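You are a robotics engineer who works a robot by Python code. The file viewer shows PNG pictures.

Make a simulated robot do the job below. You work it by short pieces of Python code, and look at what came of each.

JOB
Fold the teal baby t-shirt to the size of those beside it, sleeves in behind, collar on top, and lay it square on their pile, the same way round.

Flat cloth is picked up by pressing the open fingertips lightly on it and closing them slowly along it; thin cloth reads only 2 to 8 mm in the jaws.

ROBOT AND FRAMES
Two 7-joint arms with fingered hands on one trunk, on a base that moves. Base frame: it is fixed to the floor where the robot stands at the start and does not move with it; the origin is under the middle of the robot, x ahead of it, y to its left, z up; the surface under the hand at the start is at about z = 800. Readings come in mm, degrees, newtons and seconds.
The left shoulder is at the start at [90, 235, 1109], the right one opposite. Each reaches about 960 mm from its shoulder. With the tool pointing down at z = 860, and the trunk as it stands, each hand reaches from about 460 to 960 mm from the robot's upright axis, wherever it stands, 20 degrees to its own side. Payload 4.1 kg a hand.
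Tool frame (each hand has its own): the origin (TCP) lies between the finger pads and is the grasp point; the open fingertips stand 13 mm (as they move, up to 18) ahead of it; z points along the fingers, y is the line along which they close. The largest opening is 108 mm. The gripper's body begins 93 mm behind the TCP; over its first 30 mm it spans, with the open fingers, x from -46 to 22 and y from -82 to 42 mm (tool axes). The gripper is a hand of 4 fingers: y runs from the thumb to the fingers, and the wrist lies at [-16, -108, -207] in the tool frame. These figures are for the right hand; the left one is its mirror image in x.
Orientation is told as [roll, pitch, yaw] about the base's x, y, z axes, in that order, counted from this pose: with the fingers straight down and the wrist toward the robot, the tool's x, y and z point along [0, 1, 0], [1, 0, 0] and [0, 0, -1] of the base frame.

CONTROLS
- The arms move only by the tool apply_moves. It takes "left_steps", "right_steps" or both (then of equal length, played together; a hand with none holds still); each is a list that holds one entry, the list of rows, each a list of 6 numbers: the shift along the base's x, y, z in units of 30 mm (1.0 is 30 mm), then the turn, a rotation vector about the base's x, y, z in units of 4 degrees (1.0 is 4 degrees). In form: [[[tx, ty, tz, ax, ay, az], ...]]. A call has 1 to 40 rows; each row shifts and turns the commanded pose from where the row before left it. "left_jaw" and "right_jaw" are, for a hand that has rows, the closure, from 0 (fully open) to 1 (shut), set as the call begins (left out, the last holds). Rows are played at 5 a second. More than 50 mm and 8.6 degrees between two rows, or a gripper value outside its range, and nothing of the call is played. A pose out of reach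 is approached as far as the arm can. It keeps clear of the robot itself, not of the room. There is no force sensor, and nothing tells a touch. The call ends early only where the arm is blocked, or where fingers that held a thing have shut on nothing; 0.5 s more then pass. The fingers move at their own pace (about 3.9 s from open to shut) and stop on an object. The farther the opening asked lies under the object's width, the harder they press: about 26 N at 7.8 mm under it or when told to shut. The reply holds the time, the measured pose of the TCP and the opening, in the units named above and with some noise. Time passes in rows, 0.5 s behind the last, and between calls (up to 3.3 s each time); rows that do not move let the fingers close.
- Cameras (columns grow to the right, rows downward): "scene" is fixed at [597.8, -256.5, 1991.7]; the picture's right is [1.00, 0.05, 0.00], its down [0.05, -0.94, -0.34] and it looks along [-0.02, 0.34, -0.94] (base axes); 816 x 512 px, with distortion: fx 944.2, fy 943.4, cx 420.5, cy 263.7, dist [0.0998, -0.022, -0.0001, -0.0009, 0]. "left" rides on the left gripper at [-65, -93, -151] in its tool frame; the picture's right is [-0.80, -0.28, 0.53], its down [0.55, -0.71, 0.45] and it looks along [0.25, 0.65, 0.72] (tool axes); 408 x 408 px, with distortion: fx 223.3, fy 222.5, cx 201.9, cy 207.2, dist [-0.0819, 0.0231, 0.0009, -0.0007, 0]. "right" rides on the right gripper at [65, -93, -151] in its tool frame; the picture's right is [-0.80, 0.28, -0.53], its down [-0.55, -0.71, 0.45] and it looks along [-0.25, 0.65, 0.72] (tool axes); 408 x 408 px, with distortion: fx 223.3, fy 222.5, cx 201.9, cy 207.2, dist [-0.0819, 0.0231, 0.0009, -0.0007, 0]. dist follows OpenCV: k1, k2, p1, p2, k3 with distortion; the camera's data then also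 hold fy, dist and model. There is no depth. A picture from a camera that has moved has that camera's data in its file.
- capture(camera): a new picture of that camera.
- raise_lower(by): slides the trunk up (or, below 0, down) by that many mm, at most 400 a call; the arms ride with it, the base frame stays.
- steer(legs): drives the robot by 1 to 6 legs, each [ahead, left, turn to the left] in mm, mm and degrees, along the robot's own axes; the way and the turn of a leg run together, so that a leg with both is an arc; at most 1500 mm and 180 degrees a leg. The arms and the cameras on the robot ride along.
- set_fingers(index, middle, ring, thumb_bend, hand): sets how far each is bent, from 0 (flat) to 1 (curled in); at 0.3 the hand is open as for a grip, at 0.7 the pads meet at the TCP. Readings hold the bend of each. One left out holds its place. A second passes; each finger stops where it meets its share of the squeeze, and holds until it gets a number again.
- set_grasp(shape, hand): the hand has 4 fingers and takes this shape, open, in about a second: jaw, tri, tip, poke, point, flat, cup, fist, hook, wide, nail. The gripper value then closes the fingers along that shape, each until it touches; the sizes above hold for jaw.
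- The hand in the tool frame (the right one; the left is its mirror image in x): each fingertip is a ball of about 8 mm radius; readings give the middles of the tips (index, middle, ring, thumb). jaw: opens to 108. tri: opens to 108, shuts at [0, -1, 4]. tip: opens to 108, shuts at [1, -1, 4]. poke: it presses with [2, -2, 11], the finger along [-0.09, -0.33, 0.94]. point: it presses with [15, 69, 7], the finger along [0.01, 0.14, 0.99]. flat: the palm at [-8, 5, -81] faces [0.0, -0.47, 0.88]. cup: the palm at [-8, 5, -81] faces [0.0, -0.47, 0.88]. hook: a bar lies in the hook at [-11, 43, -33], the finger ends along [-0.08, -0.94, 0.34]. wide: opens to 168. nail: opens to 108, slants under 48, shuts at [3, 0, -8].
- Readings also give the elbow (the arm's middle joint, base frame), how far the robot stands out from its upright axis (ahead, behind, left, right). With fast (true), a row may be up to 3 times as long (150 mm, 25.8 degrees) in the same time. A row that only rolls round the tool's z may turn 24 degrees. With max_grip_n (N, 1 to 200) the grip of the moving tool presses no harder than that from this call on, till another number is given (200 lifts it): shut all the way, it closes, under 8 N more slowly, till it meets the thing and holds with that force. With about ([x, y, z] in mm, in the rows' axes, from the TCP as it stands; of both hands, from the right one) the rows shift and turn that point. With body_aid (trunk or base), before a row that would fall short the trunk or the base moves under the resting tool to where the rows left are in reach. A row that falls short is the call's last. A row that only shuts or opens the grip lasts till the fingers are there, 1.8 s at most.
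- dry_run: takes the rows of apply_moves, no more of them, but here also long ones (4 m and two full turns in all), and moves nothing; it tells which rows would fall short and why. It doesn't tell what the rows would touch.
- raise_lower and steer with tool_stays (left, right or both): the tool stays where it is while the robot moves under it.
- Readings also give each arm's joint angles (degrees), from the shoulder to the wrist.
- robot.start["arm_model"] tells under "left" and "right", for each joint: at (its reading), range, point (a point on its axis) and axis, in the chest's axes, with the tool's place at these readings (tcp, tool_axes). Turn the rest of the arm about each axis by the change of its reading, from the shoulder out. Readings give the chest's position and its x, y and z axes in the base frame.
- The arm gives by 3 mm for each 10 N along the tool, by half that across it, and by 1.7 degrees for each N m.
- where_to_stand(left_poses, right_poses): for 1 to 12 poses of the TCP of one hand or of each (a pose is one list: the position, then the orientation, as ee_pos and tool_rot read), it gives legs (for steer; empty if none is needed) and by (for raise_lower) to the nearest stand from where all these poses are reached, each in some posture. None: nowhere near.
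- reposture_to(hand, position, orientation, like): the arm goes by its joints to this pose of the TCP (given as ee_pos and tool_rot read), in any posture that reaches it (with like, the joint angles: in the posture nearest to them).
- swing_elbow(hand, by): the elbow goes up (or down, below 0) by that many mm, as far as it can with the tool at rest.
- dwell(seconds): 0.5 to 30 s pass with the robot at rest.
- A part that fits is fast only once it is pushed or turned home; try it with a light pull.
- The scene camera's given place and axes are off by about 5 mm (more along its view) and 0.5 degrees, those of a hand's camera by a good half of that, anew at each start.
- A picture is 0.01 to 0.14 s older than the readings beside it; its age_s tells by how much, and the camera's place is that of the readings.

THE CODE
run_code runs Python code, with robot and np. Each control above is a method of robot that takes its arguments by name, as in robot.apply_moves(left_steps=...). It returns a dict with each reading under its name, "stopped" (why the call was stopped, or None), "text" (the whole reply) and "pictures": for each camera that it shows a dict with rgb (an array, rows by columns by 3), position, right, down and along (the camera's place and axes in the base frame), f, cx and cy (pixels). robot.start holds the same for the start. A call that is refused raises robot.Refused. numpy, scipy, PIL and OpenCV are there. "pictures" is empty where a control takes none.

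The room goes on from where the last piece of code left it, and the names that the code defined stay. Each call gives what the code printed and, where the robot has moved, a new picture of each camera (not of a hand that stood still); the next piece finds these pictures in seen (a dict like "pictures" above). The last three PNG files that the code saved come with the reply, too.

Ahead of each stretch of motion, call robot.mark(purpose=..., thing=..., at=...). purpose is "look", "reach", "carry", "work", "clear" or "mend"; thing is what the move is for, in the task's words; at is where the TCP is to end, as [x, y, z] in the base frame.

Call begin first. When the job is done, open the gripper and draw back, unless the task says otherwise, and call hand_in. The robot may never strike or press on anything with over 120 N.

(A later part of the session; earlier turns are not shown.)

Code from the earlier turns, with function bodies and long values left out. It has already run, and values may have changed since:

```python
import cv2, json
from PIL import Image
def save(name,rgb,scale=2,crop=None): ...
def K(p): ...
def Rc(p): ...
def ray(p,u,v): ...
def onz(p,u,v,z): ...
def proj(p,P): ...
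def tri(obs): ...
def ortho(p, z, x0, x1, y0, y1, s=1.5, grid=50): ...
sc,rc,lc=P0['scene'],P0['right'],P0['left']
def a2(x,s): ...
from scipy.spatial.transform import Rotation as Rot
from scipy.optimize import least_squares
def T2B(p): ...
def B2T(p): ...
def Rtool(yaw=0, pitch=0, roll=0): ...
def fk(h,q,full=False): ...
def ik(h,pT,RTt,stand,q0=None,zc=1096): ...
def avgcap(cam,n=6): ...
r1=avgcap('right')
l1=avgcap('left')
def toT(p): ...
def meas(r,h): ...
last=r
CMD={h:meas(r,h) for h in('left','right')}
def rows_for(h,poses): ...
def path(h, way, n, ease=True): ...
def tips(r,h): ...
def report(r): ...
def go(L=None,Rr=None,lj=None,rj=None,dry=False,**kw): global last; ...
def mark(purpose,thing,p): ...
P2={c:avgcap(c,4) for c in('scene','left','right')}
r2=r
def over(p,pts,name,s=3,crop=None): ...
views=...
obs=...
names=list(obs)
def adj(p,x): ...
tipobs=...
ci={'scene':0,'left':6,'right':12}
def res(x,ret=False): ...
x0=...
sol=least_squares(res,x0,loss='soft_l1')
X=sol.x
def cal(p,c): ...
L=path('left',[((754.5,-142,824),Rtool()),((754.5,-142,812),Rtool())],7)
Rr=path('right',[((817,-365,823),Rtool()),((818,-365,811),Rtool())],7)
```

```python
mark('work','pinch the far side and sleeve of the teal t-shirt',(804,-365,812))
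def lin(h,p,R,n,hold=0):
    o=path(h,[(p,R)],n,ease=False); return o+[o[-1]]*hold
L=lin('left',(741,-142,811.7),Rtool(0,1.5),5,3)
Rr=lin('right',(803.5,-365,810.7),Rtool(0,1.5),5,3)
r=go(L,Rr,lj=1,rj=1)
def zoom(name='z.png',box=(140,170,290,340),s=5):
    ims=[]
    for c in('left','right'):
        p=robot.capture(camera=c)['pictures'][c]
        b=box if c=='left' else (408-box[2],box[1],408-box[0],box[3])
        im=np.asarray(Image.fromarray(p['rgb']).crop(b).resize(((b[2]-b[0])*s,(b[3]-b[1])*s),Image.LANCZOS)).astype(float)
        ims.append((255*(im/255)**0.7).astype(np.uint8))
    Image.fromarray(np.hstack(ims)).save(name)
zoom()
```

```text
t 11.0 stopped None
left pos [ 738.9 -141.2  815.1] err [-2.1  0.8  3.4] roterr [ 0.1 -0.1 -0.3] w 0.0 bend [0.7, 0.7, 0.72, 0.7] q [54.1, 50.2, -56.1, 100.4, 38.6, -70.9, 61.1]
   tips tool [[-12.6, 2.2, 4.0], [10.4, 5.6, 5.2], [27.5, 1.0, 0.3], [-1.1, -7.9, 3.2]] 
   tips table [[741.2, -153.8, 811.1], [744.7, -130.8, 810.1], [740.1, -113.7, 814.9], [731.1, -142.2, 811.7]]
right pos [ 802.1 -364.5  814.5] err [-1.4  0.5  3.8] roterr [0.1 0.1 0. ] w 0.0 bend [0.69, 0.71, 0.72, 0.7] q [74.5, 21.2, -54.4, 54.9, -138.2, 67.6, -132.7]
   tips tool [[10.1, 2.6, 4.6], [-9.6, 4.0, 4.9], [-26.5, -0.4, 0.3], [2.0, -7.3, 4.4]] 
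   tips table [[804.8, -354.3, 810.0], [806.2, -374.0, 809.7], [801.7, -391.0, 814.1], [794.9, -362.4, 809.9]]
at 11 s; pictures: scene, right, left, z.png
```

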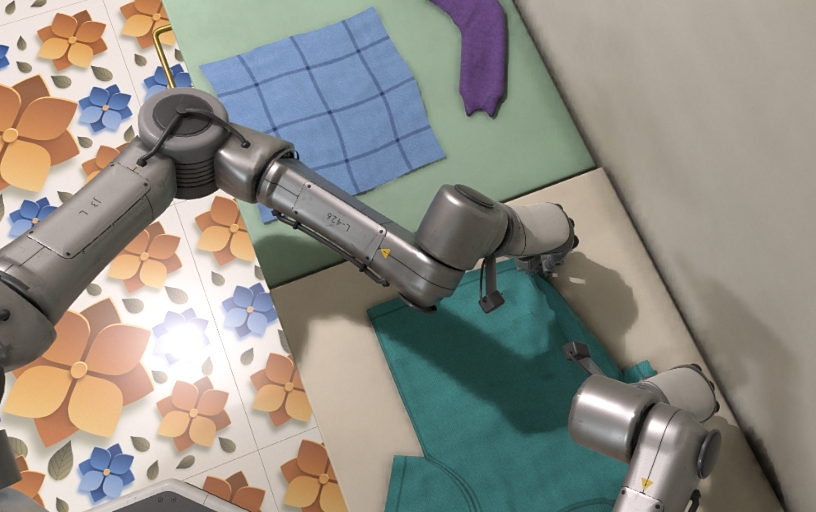

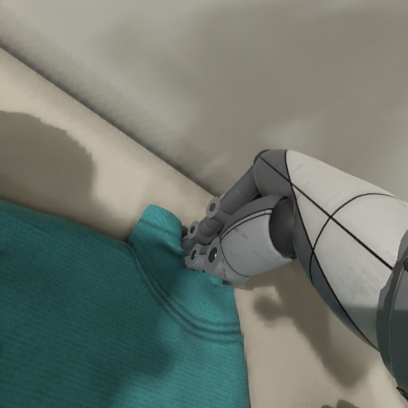

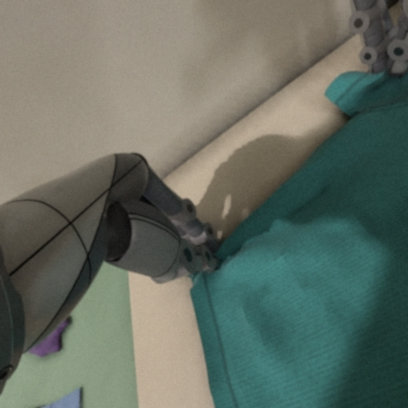

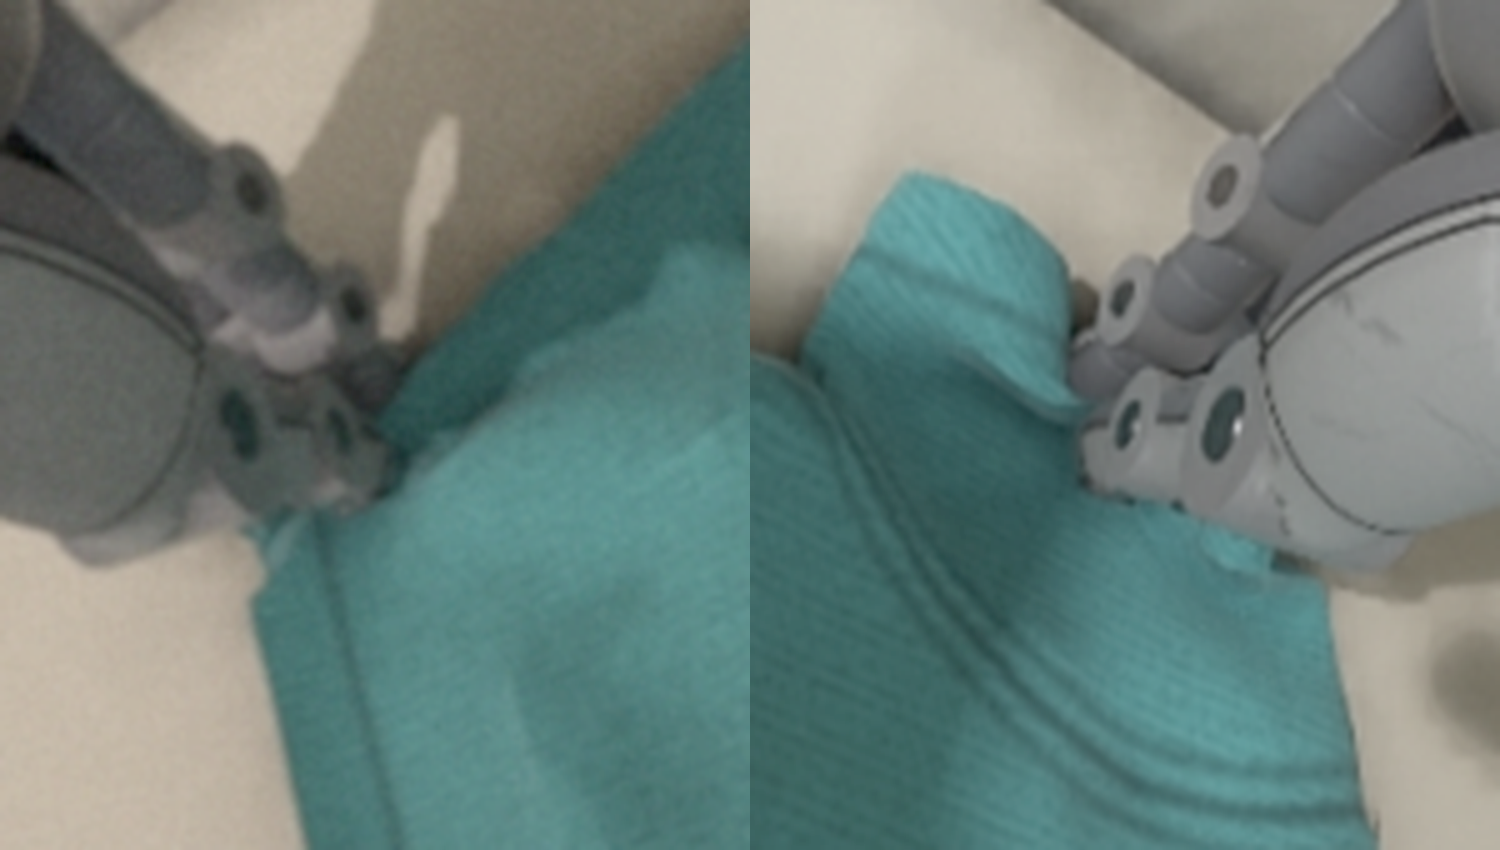

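```python
mark('work','fold the far side and sleeve of the teal t-shirt in',(715,-365,892))
L=path('left',[((736,-142,822),Rtool(0,3)),((718,-142,838),Rtool(0,12))],9)
Rr=path('right',[((786,-365,836),Rtool(0,3)),((722,-365,890),Rtool(0,12))],9)
r=go(L,Rr)
zoom(box=(110,150,330,380),s=4)
save('s.png',robot.capture(camera='scene')['pictures']['scene']['rgb'],3,(340,200,760,512))
```

```text
t 13.5 stopped None
left pos [ 716.4 -140.9  838.2] err [-1.6  1.1  0.2] roterr [-0.1  0.1  0.1] w 0.0 bend [0.7, 0.68, 0.72, 0.7] q [48.4, 53.5, -54.2, 110.9, 25.2, -70.4, 68.4]
   tips tool [[-9.2, 2.0, 4.4], [6.1, 7.2, 6.3], [27.5, 1.0, 0.3], [-1.1, -6.8, 3.7]] 
   tips table [[719.3, -150.1, 834.3], [724.7, -134.8, 833.5], [717.4, -113.4, 838.1], [710.5, -142.0, 833.2]]
right pos [ 721.  -364.2  891.1] err [-1.   0.8  1.1] roterr [-0.2 -0.1 -0.1] w 0.0 bend [0.7, 0.71, 0.72, 0.7] q [74.6, 31.7, -56.2, 89.0, -145.7, 82.3, -114.1]
   tips tool [[10.1, 2.6, 4.6], [-9.6, 4.0, 4.9], [-26.5, -0.4, 0.3], [2.4, -4.2, 2.4]] 
   tips table [[724.6, -354.1, 887.1], [725.9, -373.8, 887.2], [720.6, -390.7, 890.8], [717.4, -361.8, 887.9]]
at 15 s; pictures: scene, right, left, z.png, s.png
```

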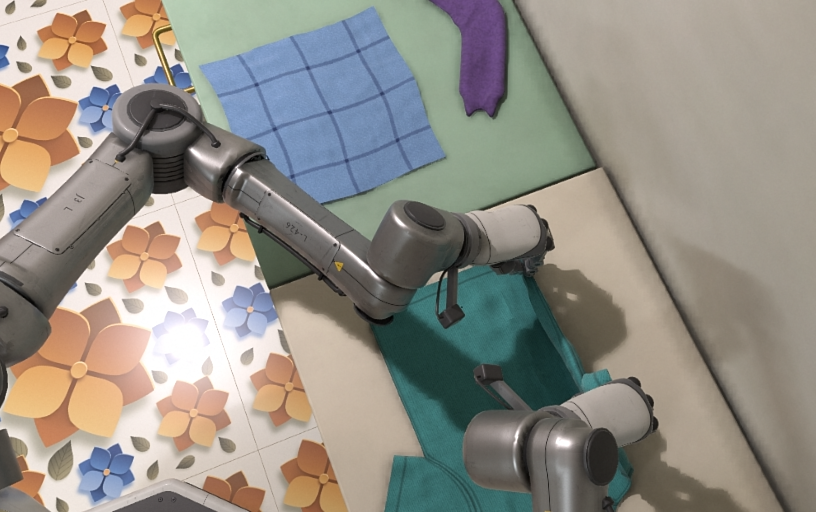

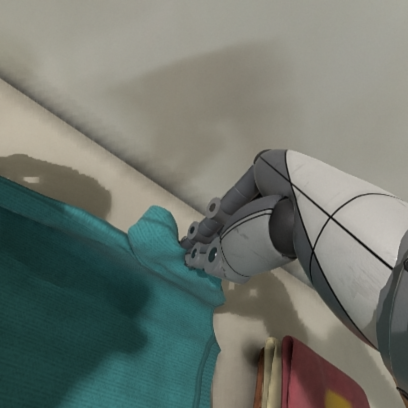

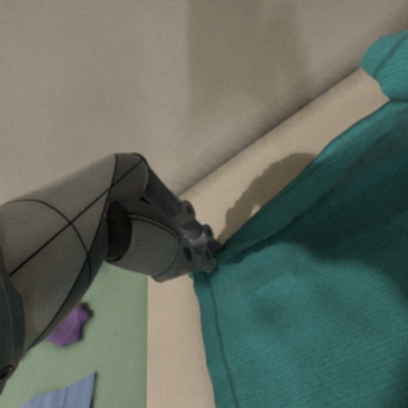

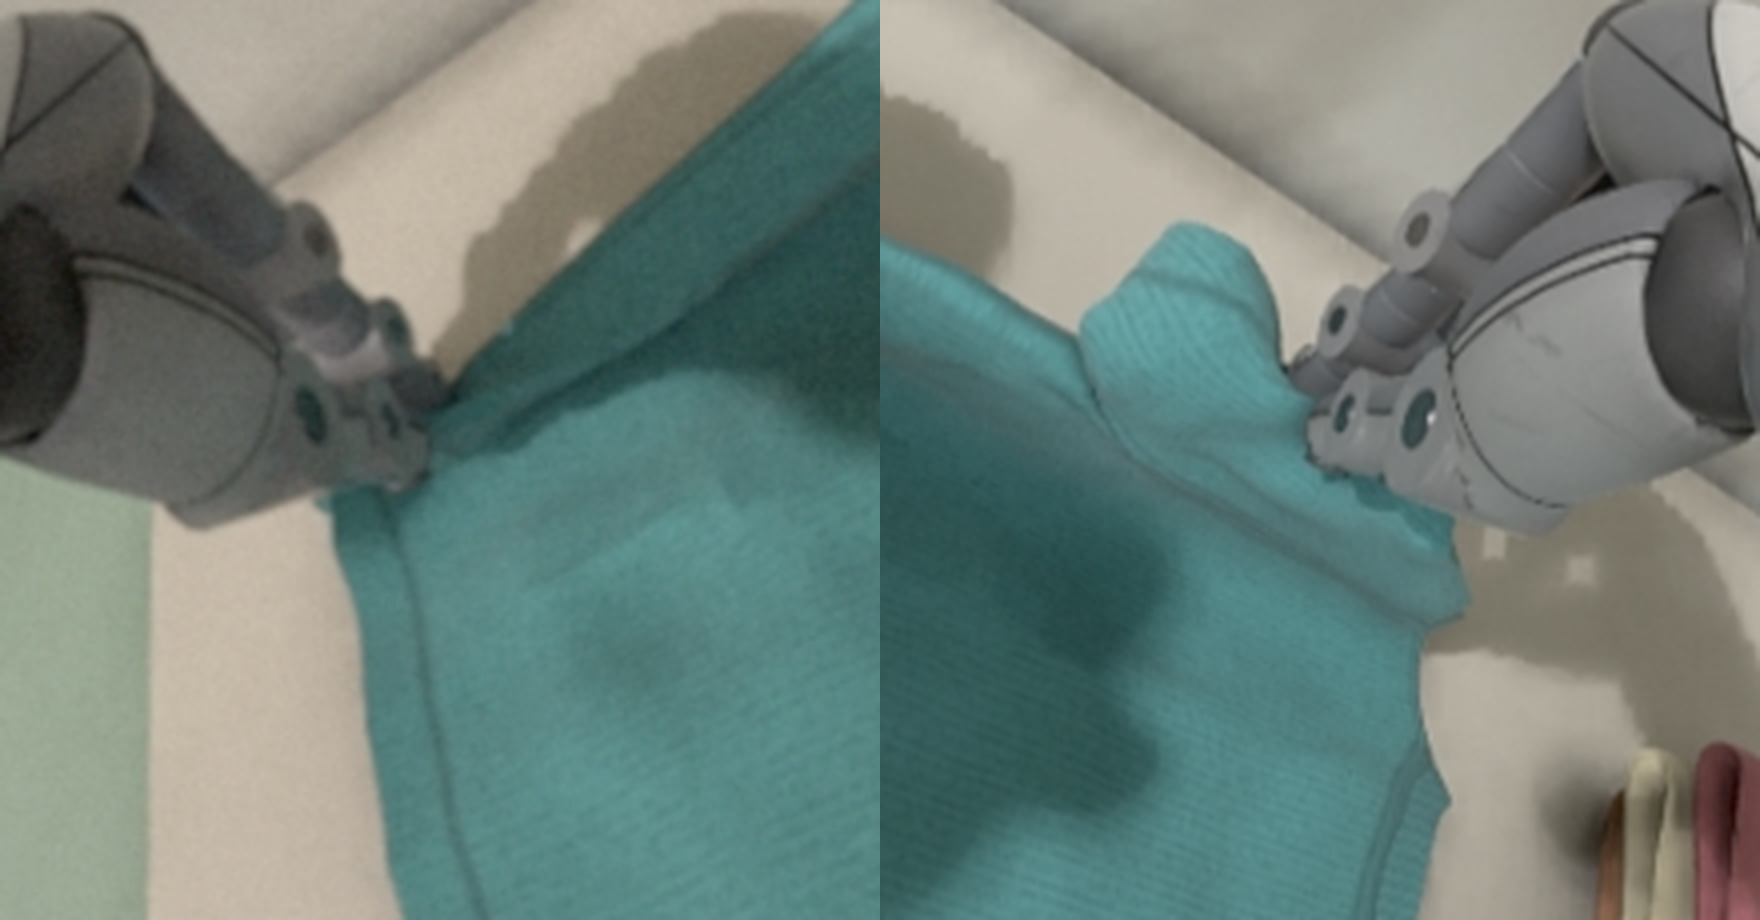

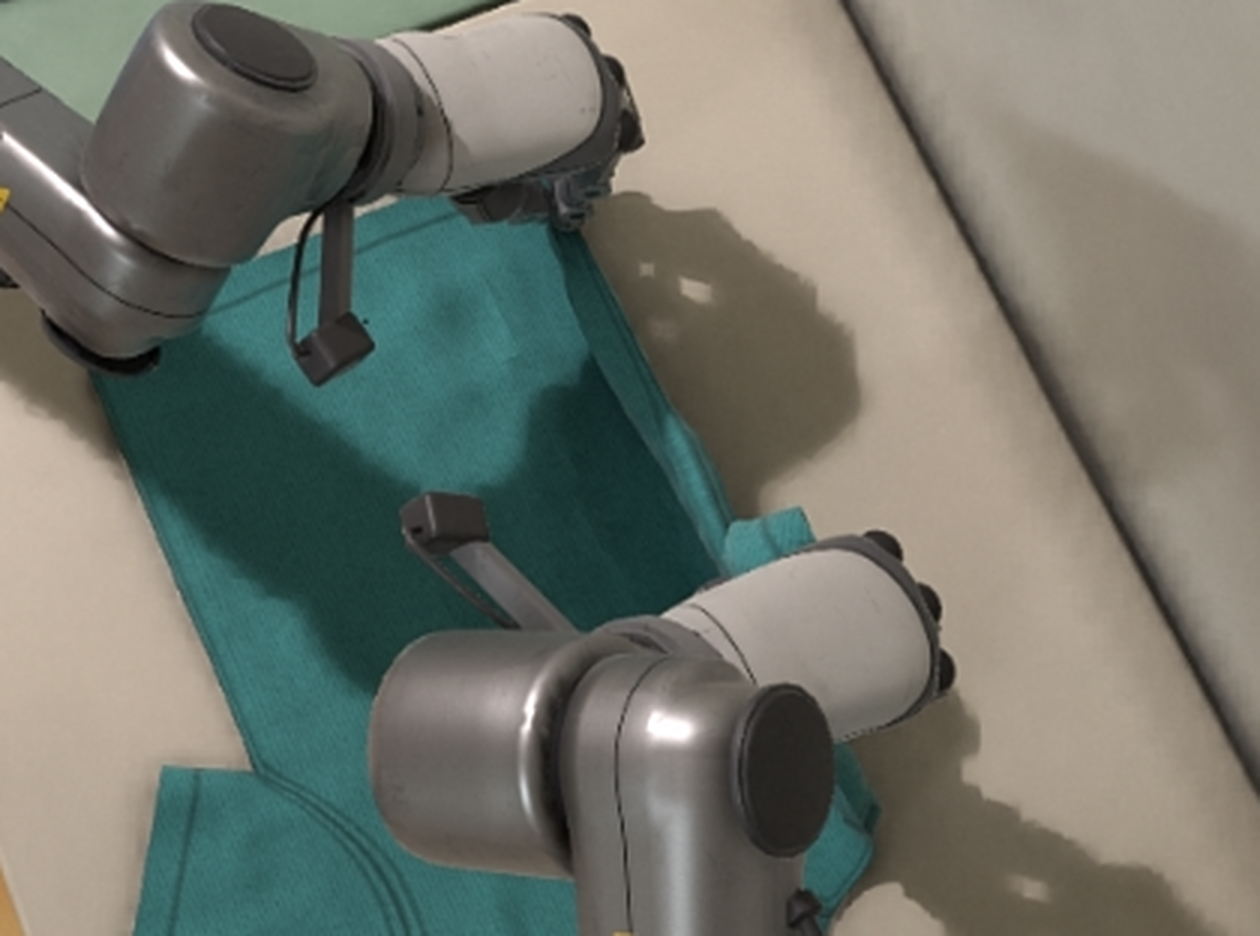

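```python
mark('work','fold the far side and sleeve of the teal t-shirt in',(628,-365,826))
L=path('left',[((703,-142,835),Rtool(0,25)),((690,-142,823),Rtool(0,38))],12)
Rr=path('right',[((672,-365,866),Rtool(0,25)),((630,-365,825),Rtool(0,38))],12)
go(L,Rr,dry=True)
r=go(L,Rr)
zoom(box=(110,150,330,380),s=4)
save('s.png',robot.capture(camera='scene')['pictures']['scene']['rgb'],3,(340,200,760,512))
```

```text
every row is in reach
left fingertips at the last pose, as now bent (base frame): [[692.0, 154.0, 822.0], [690.0, 170.0, 823.0], [673.0, 185.0, 824.0], [682.0, 159.0, 816.0]]
right fingertips at the last pose, as now bent (base frame): [[724.0, -56.0, 824.0], [733.0, -73.0, 824.0], [736.0, -91.0, 825.0], [721.0, -66.0, 820.0]]
t 18.5 stopped None
left pos [ 688.7 -140.9  823.7] err [-1.3  1.1  0.7] roterr [-0.2 -0.   0.1] w 0.0 bend [0.7, 0.68, 0.72, 0.7] q [30.7, 51.1, -53.0, 113.4, -19.9, -59.6, 84.1]
   tips tool [[-10.5, 3.4, 5.5], [5.9, 7.0, 7.5], [27.5, 1.0, 0.3], [-1.1, -6.8, 3.7]] 
   tips table [[694.8, -151.4, 821.5], [698.8, -135.0, 822.1], [689.7, -113.4, 824.0], [685.6, -142.0, 816.6]]
right pos [ 628.9 -365.   826.4] err [-1.1  0.   1.4] roterr [-0.1  0.3  0. ] w 0.0 bend [0.7, 0.71, 0.72, 0.7] q [97.2, 25.5, -107.1, 113.0, -163.3, 93.9, -53.1]
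   tips tool [[10.1, 2.6, 4.6], [-9.6, 4.0, 4.9], [-26.5, -0.4, 0.3], [0.8, -6.0, 2.7]] 
   tips table [[633.8, -354.9, 824.3], [635.1, -374.6, 825.0], [628.8, -391.5, 826.0], [625.8, -364.2, 820.6]]
at 18 s; pictures: scene, right, left, z.png, s.png
```

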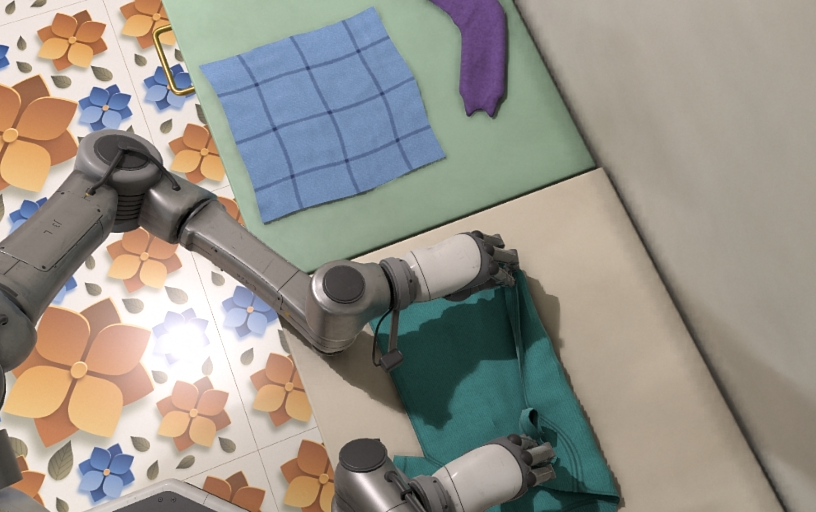

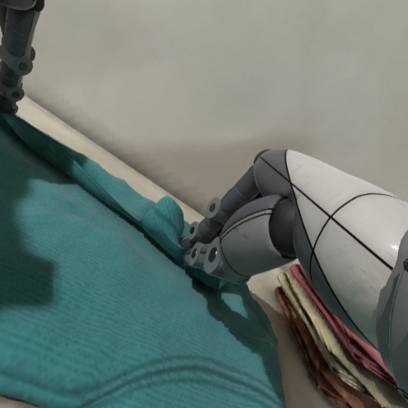

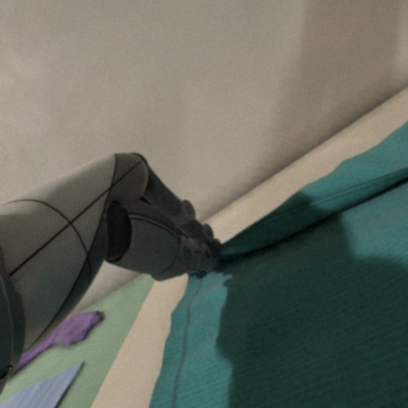

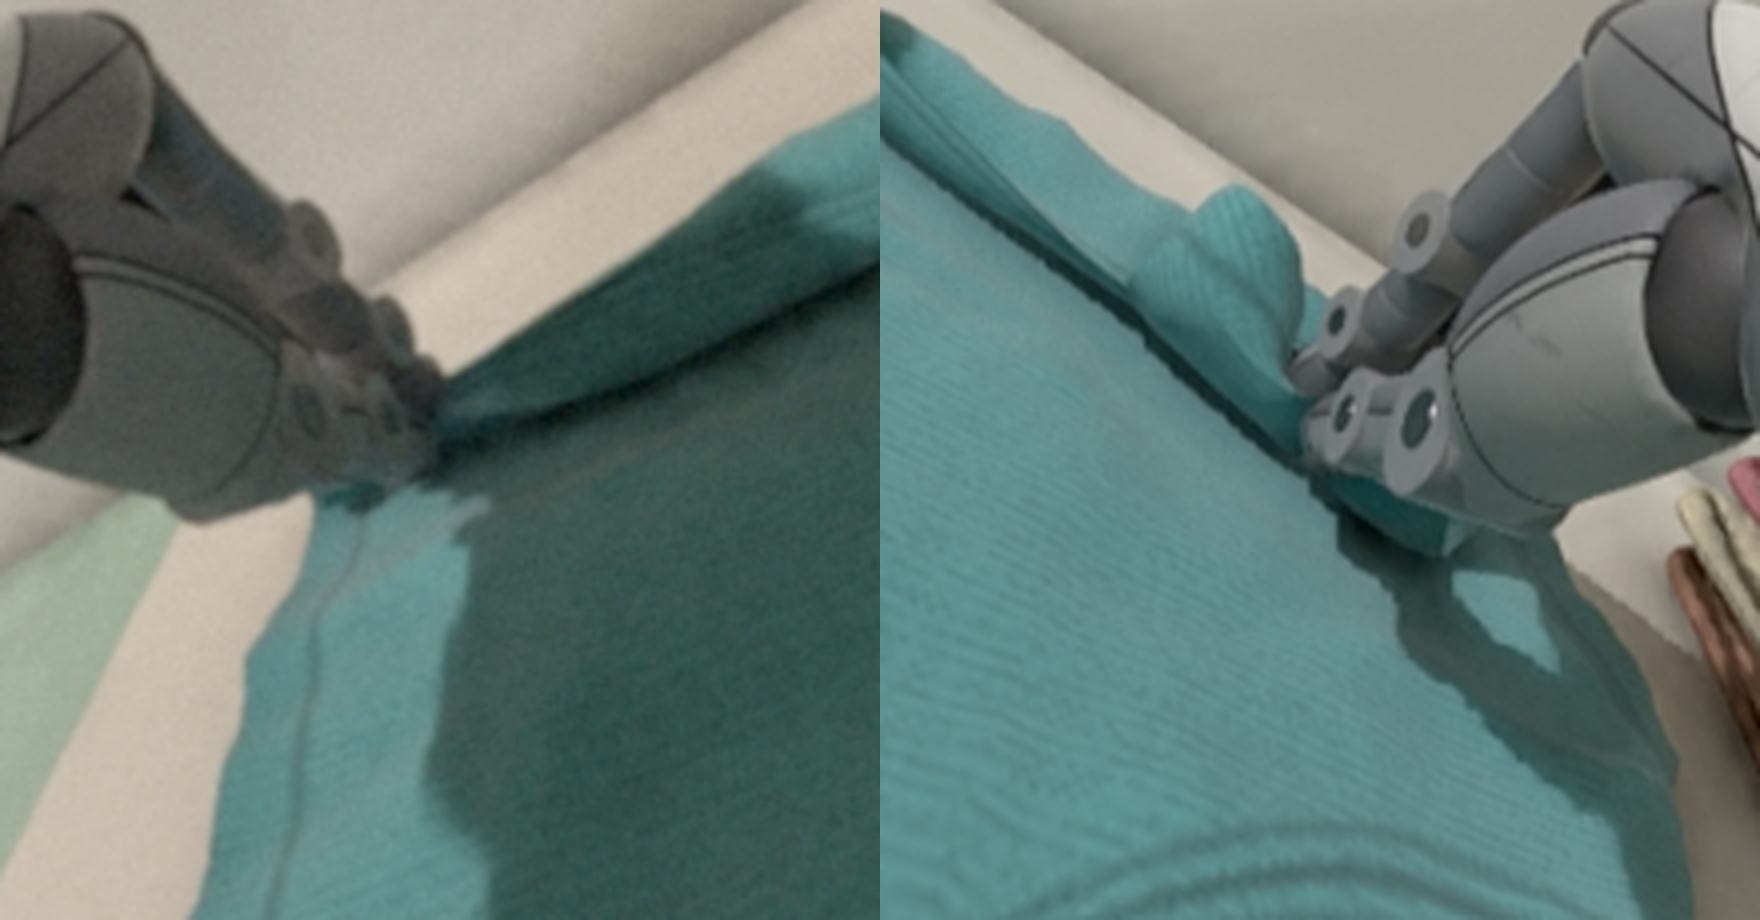

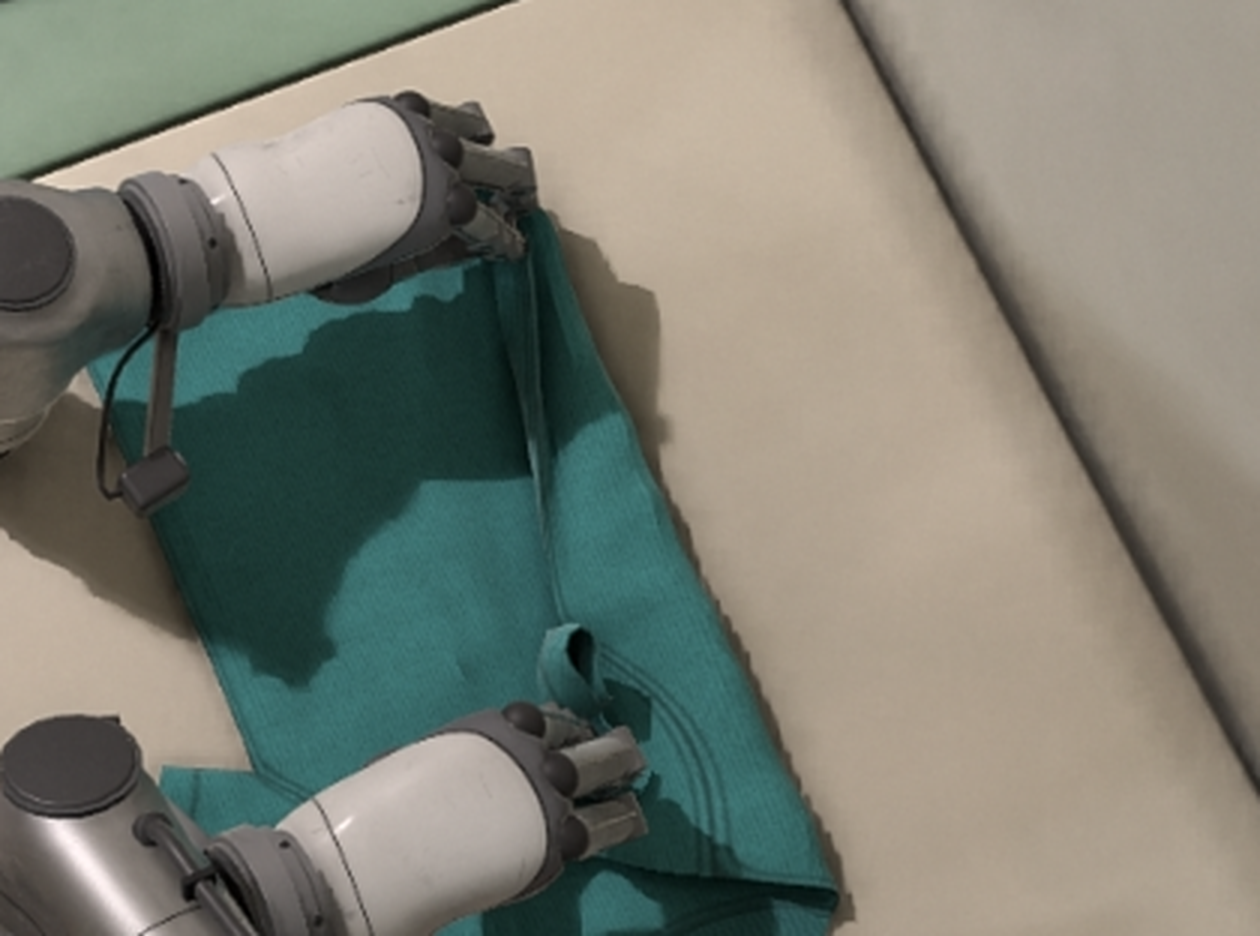

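```python
report(last)
def smap(name='m.png',z=806,box=(400,880,-520,-60),s=2.4,g=0.75):
    p=avgcap('scene',3); im=ortho(cal(p,'scene'),z,*box,s)
    Image.fromarray((255*(im/255.)**g).astype(np.uint8)).save(name); return p
p=smap()
```

```text
t 18.5 stopped None
left pos [ 688.7 -140.9  823.7] err [-1.3  1.1  0.7] roterr [-0.2 -0.   0.1] w 0.0 bend [0.7, 0.68, 0.72, 0.7] q [30.7, 51.1, -53.0, 113.4, -19.9, -59.6, 84.1]
   tips tool [[-10.5, 3.4, 5.5], [5.9, 7.0, 7.5], [27.5, 1.0, 0.3], [-1.1, -6.8, 3.7]] 
   tips table [[694.8, -151.4, 821.5], [698.8, -135.0, 822.1], [689.7, -113.4, 824.0], [685.6, -142.0, 816.6]]
right pos [ 628.9 -365.   826.4] err [-1.1  0.   1.4] roterr [-0.1  0.3  0. ] w 0.0 bend [0.7, 0.71, 0.72, 0.7] q [97.2, 25.5, -107.1, 113.0, -163.3, 93.9, -53.1]
   tips tool [[10.1, 2.6, 4.6], [-9.6, 4.0, 4.9], [-26.5, -0.4, 0.3], [0.8, -6.0, 2.7]] 
   tips table [[633.8, -354.9, 824.3], [635.1, -374.6, 825.0], [628.8, -391.5, 826.0], [625.8, -364.2, 820.6]]
scene [0. 0. 0.]
at 18 s; pictures: m.png
```

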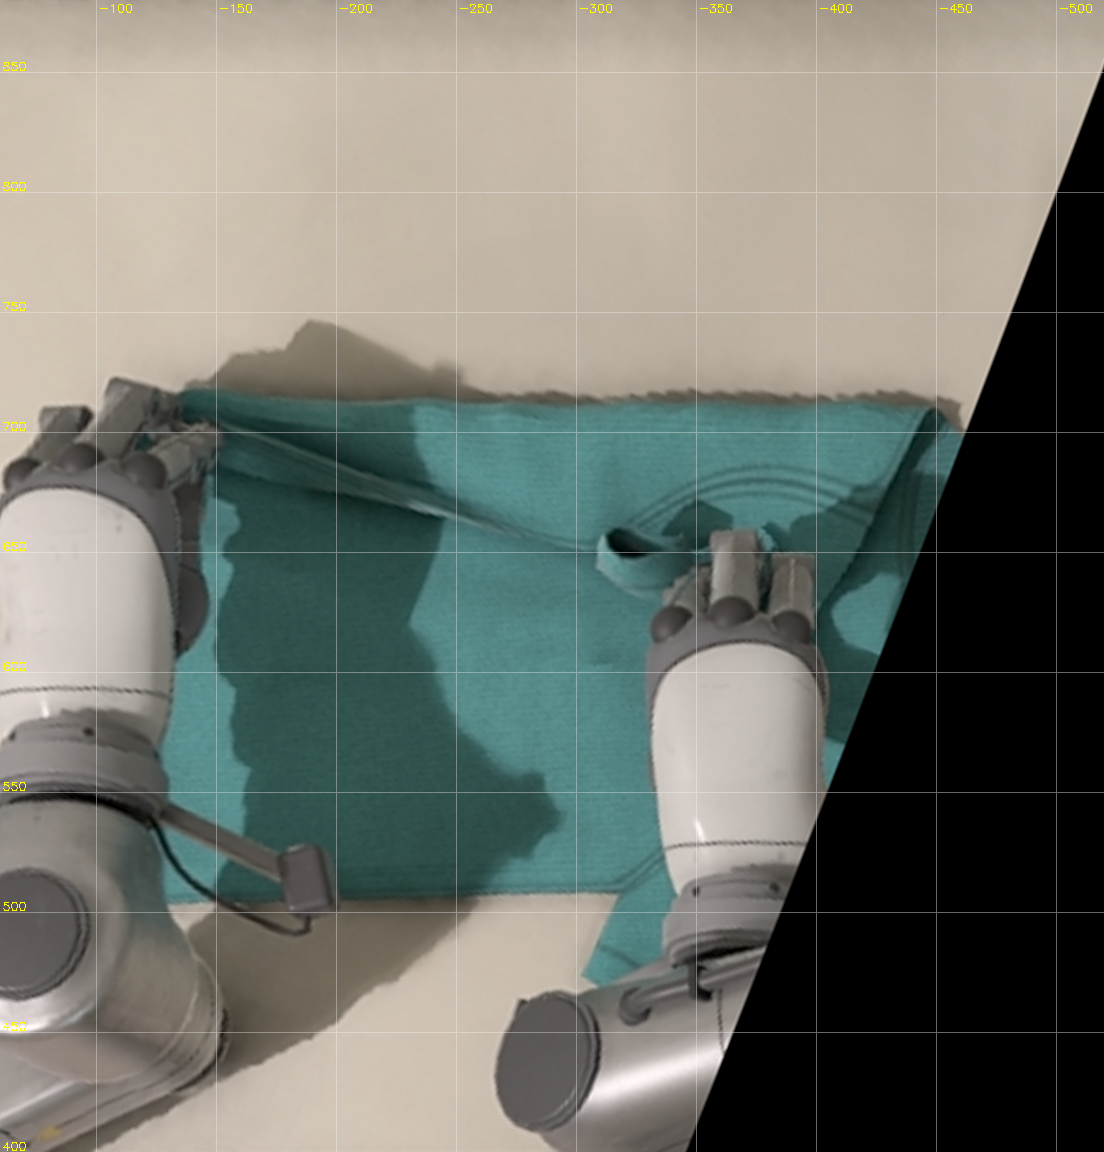

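```python
mark('clear','far side and sleeve of the teal t-shirt',(540,-365,860))
def seq(h,way):
    # way: list of (pos,R,n): straight pieces
    keep=CMD[h]; out=[]
    for p,R,n in way:
        out+=path(h,[(p,R)],n,ease=False); CMD[h]=(np.array(p,float),R)
    CMD[h]=keep; return out
L=seq('left',[((688,-142,826),Rtool(0,38),2),((670,-142,834),Rtool(0,36),4),((635,-142,838),Rtool(0,28),4),((600,-142,858),Rtool(0,16),4)])
Rr=seq('right',[((628,-365,827),Rtool(0,38),2),((608,-365,835),Rtool(0,36),4),((565,-365,840),Rtool(0,28),4),((525,-365,860),Rtool(0,16),4)])
r=go(L,Rr,lj=0.72,rj=0.72)
p=smap()
zoom(box=(110,100,408,380),s=3)
```

```text
t 21.9 stopped None
left pos [ 598.4 -141.4  858.5] err [-1.6  0.6  0.5] roterr [ 0.  -0.   0.1] w 31.6 bend [0.59, 0.59, 0.59, 0.58] q [37.9, 60.0, -51.6, 134.5, 15.1, -81.3, 76.1]
   tips tool [[-8.8, 22.1, 3.9], [10.5, 23.3, 4.3], [27.6, 22.9, 1.3], [1.3, -24.1, 2.7]] 
   tips table [[620.7, -150.2, 860.8], [621.9, -130.9, 860.8], [620.7, -113.8, 863.6], [575.9, -140.2, 849.3]]
right pos [ 524.2 -364.3  860.8] err [-0.8  0.7  0.8] roterr [-0.1  0.1 -0. ] w 32.0 bend [0.58, 0.59, 0.59, 0.57] q [108.1, 30.3, -101.9, 122.7, -134.3, 83.9, -54.0]
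   tips tool [[8.8, 22.7, 5.2], [-8.9, 23.3, 3.6], [-27.3, 22.5, 0.3], [-0.6, -24.3, 3.3]] 
   tips table [[547.5, -355.5, 862.0], [547.6, -373.2, 863.7], [546.0, -391.6, 866.7], [501.8, -364.9, 851.0]]
scene [0. 0. 0.]
at 22 s; pictures: scene, right, left, m.png, z.png
```

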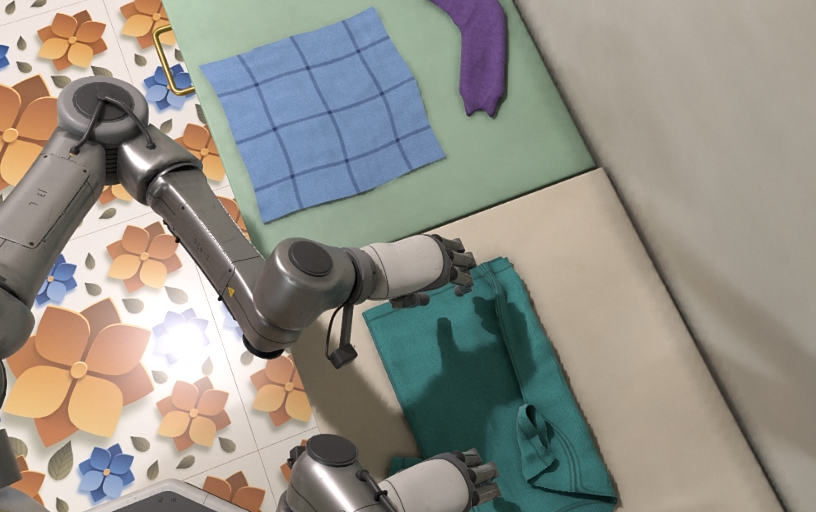

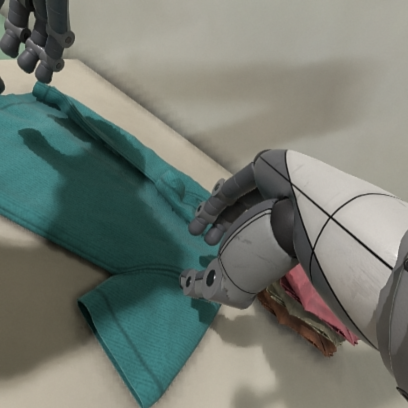

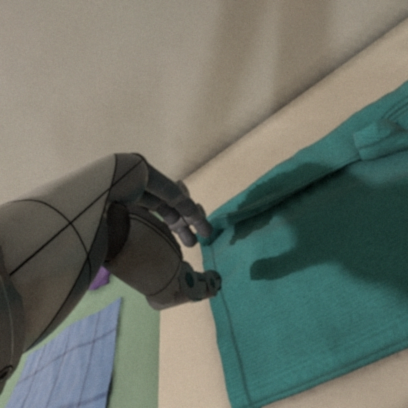

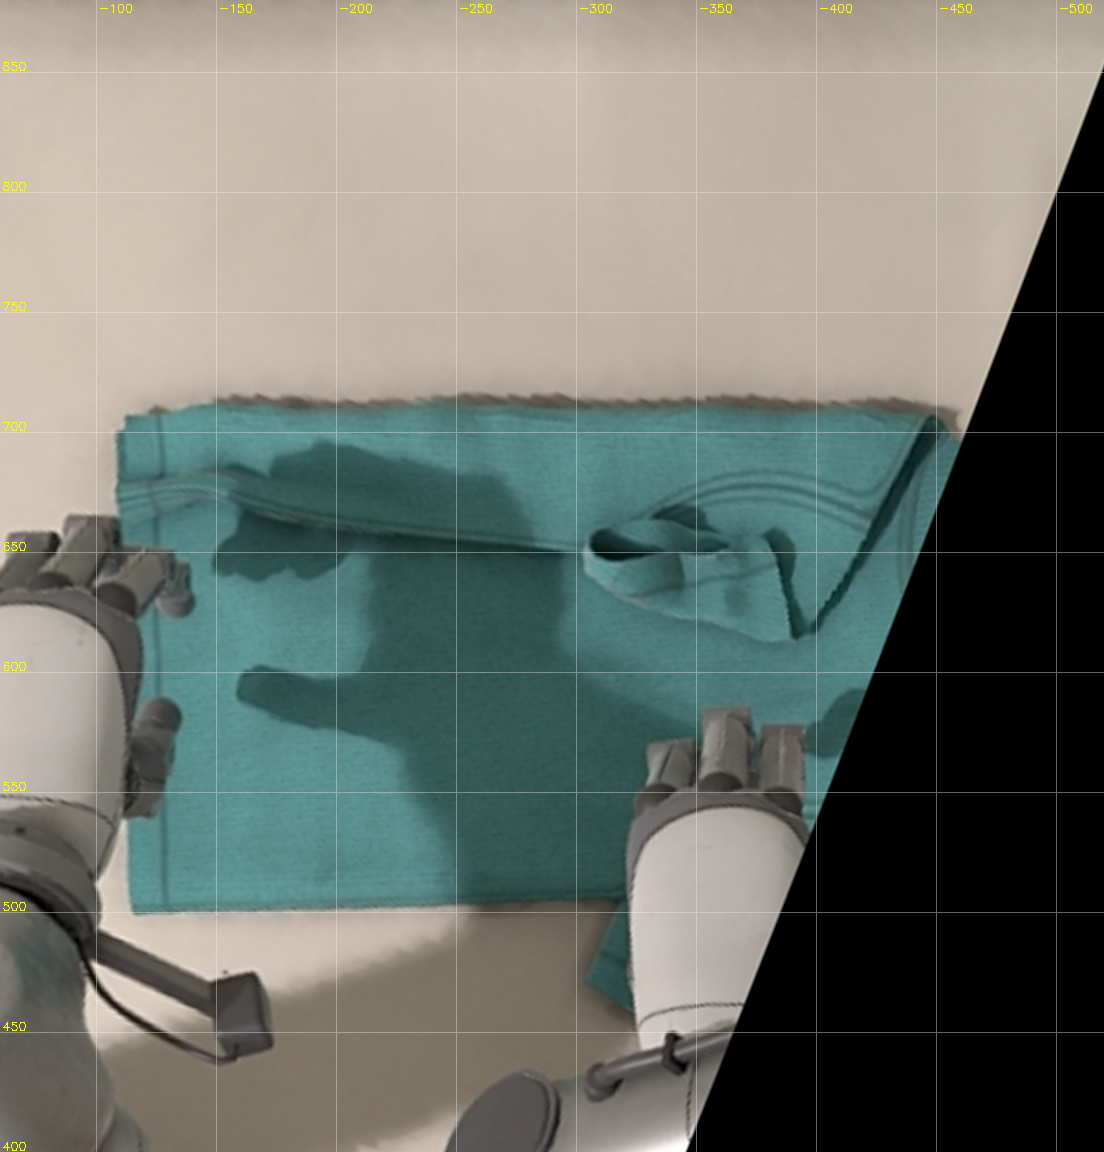

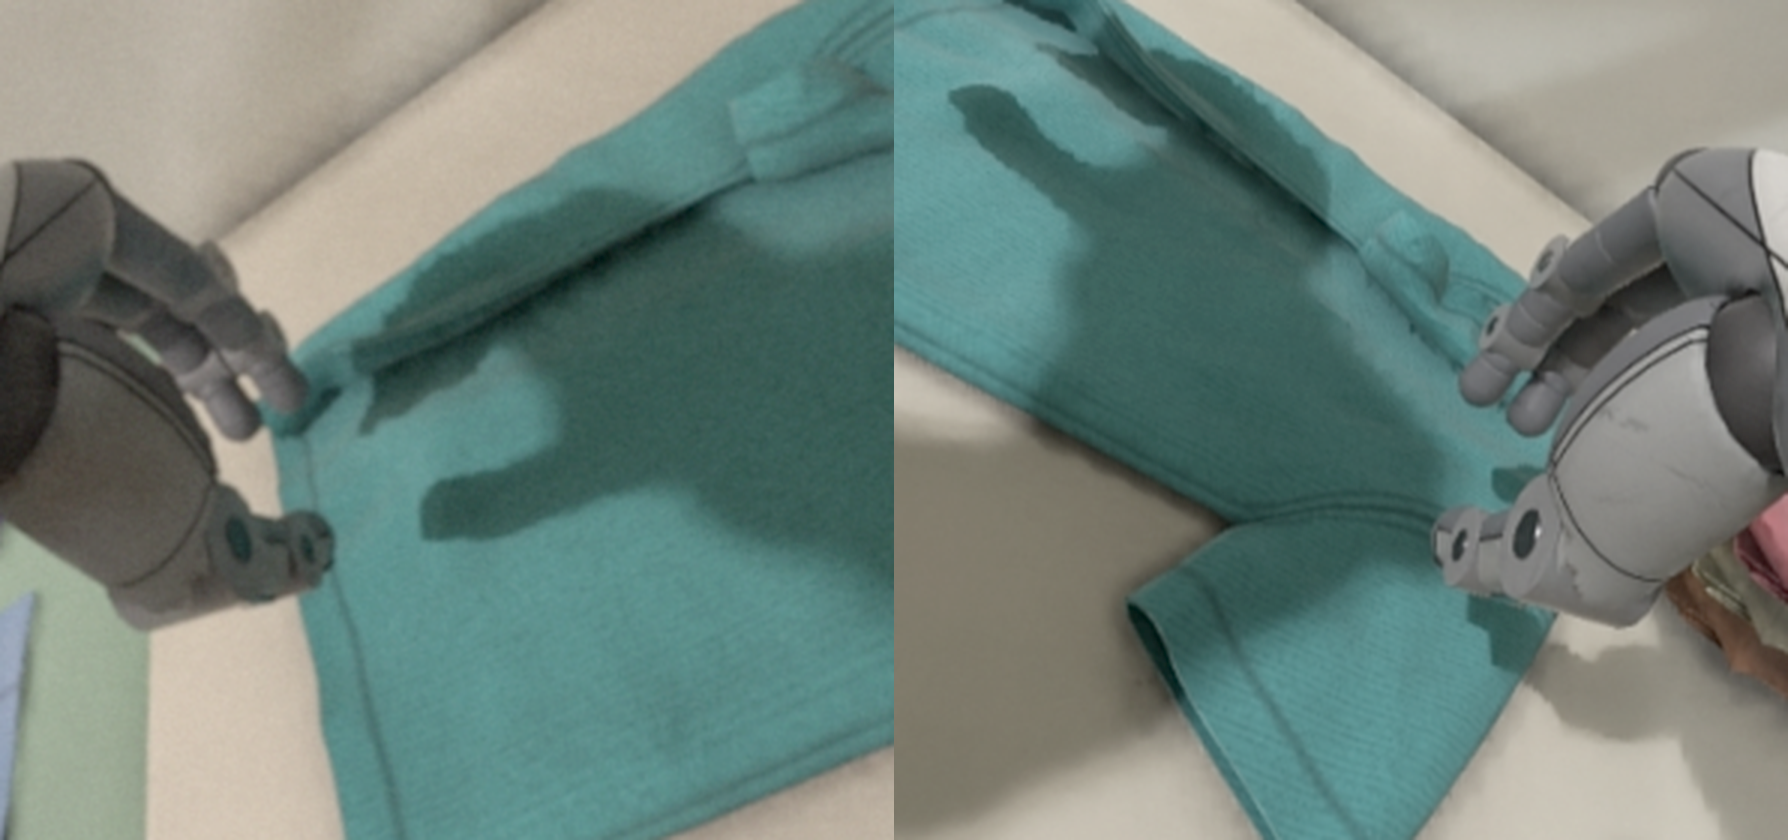

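```python
P3={c:avgcap(c,5) for c in('scene','left','right')}
def gam(im,g=0.65): return (255*(im/255.)**g).astype(np.uint8)
def crop(p,b,s):
    im=np.asarray(Image.fromarray(p['rgb']).crop(b).resize(((b[2]-b[0])*s,(b[3]-b[1])*s),Image.BICUBIC)); return gam(im)
Image.fromarray(crop(P3['scene'],(490,380,630,512),8)).save('a.png')
Image.fromarray(np.hstack([crop(P3['left'],(328,100,408,190),9),crop(P3['right'],(140,150,220,240),9)])).save('b.png')
Image.fromarray(np.hstack([crop(P3['scene'],(460,245,540,335),9),crop(P3['right'],(15,65,95,155),9)])).save('c.png')
```

```text
scene [0. 0. 0.]
left [0. 0. 0.]
right [0. 0. 0.]
at 22 s; pictures: a.png, b.png, c.png
```

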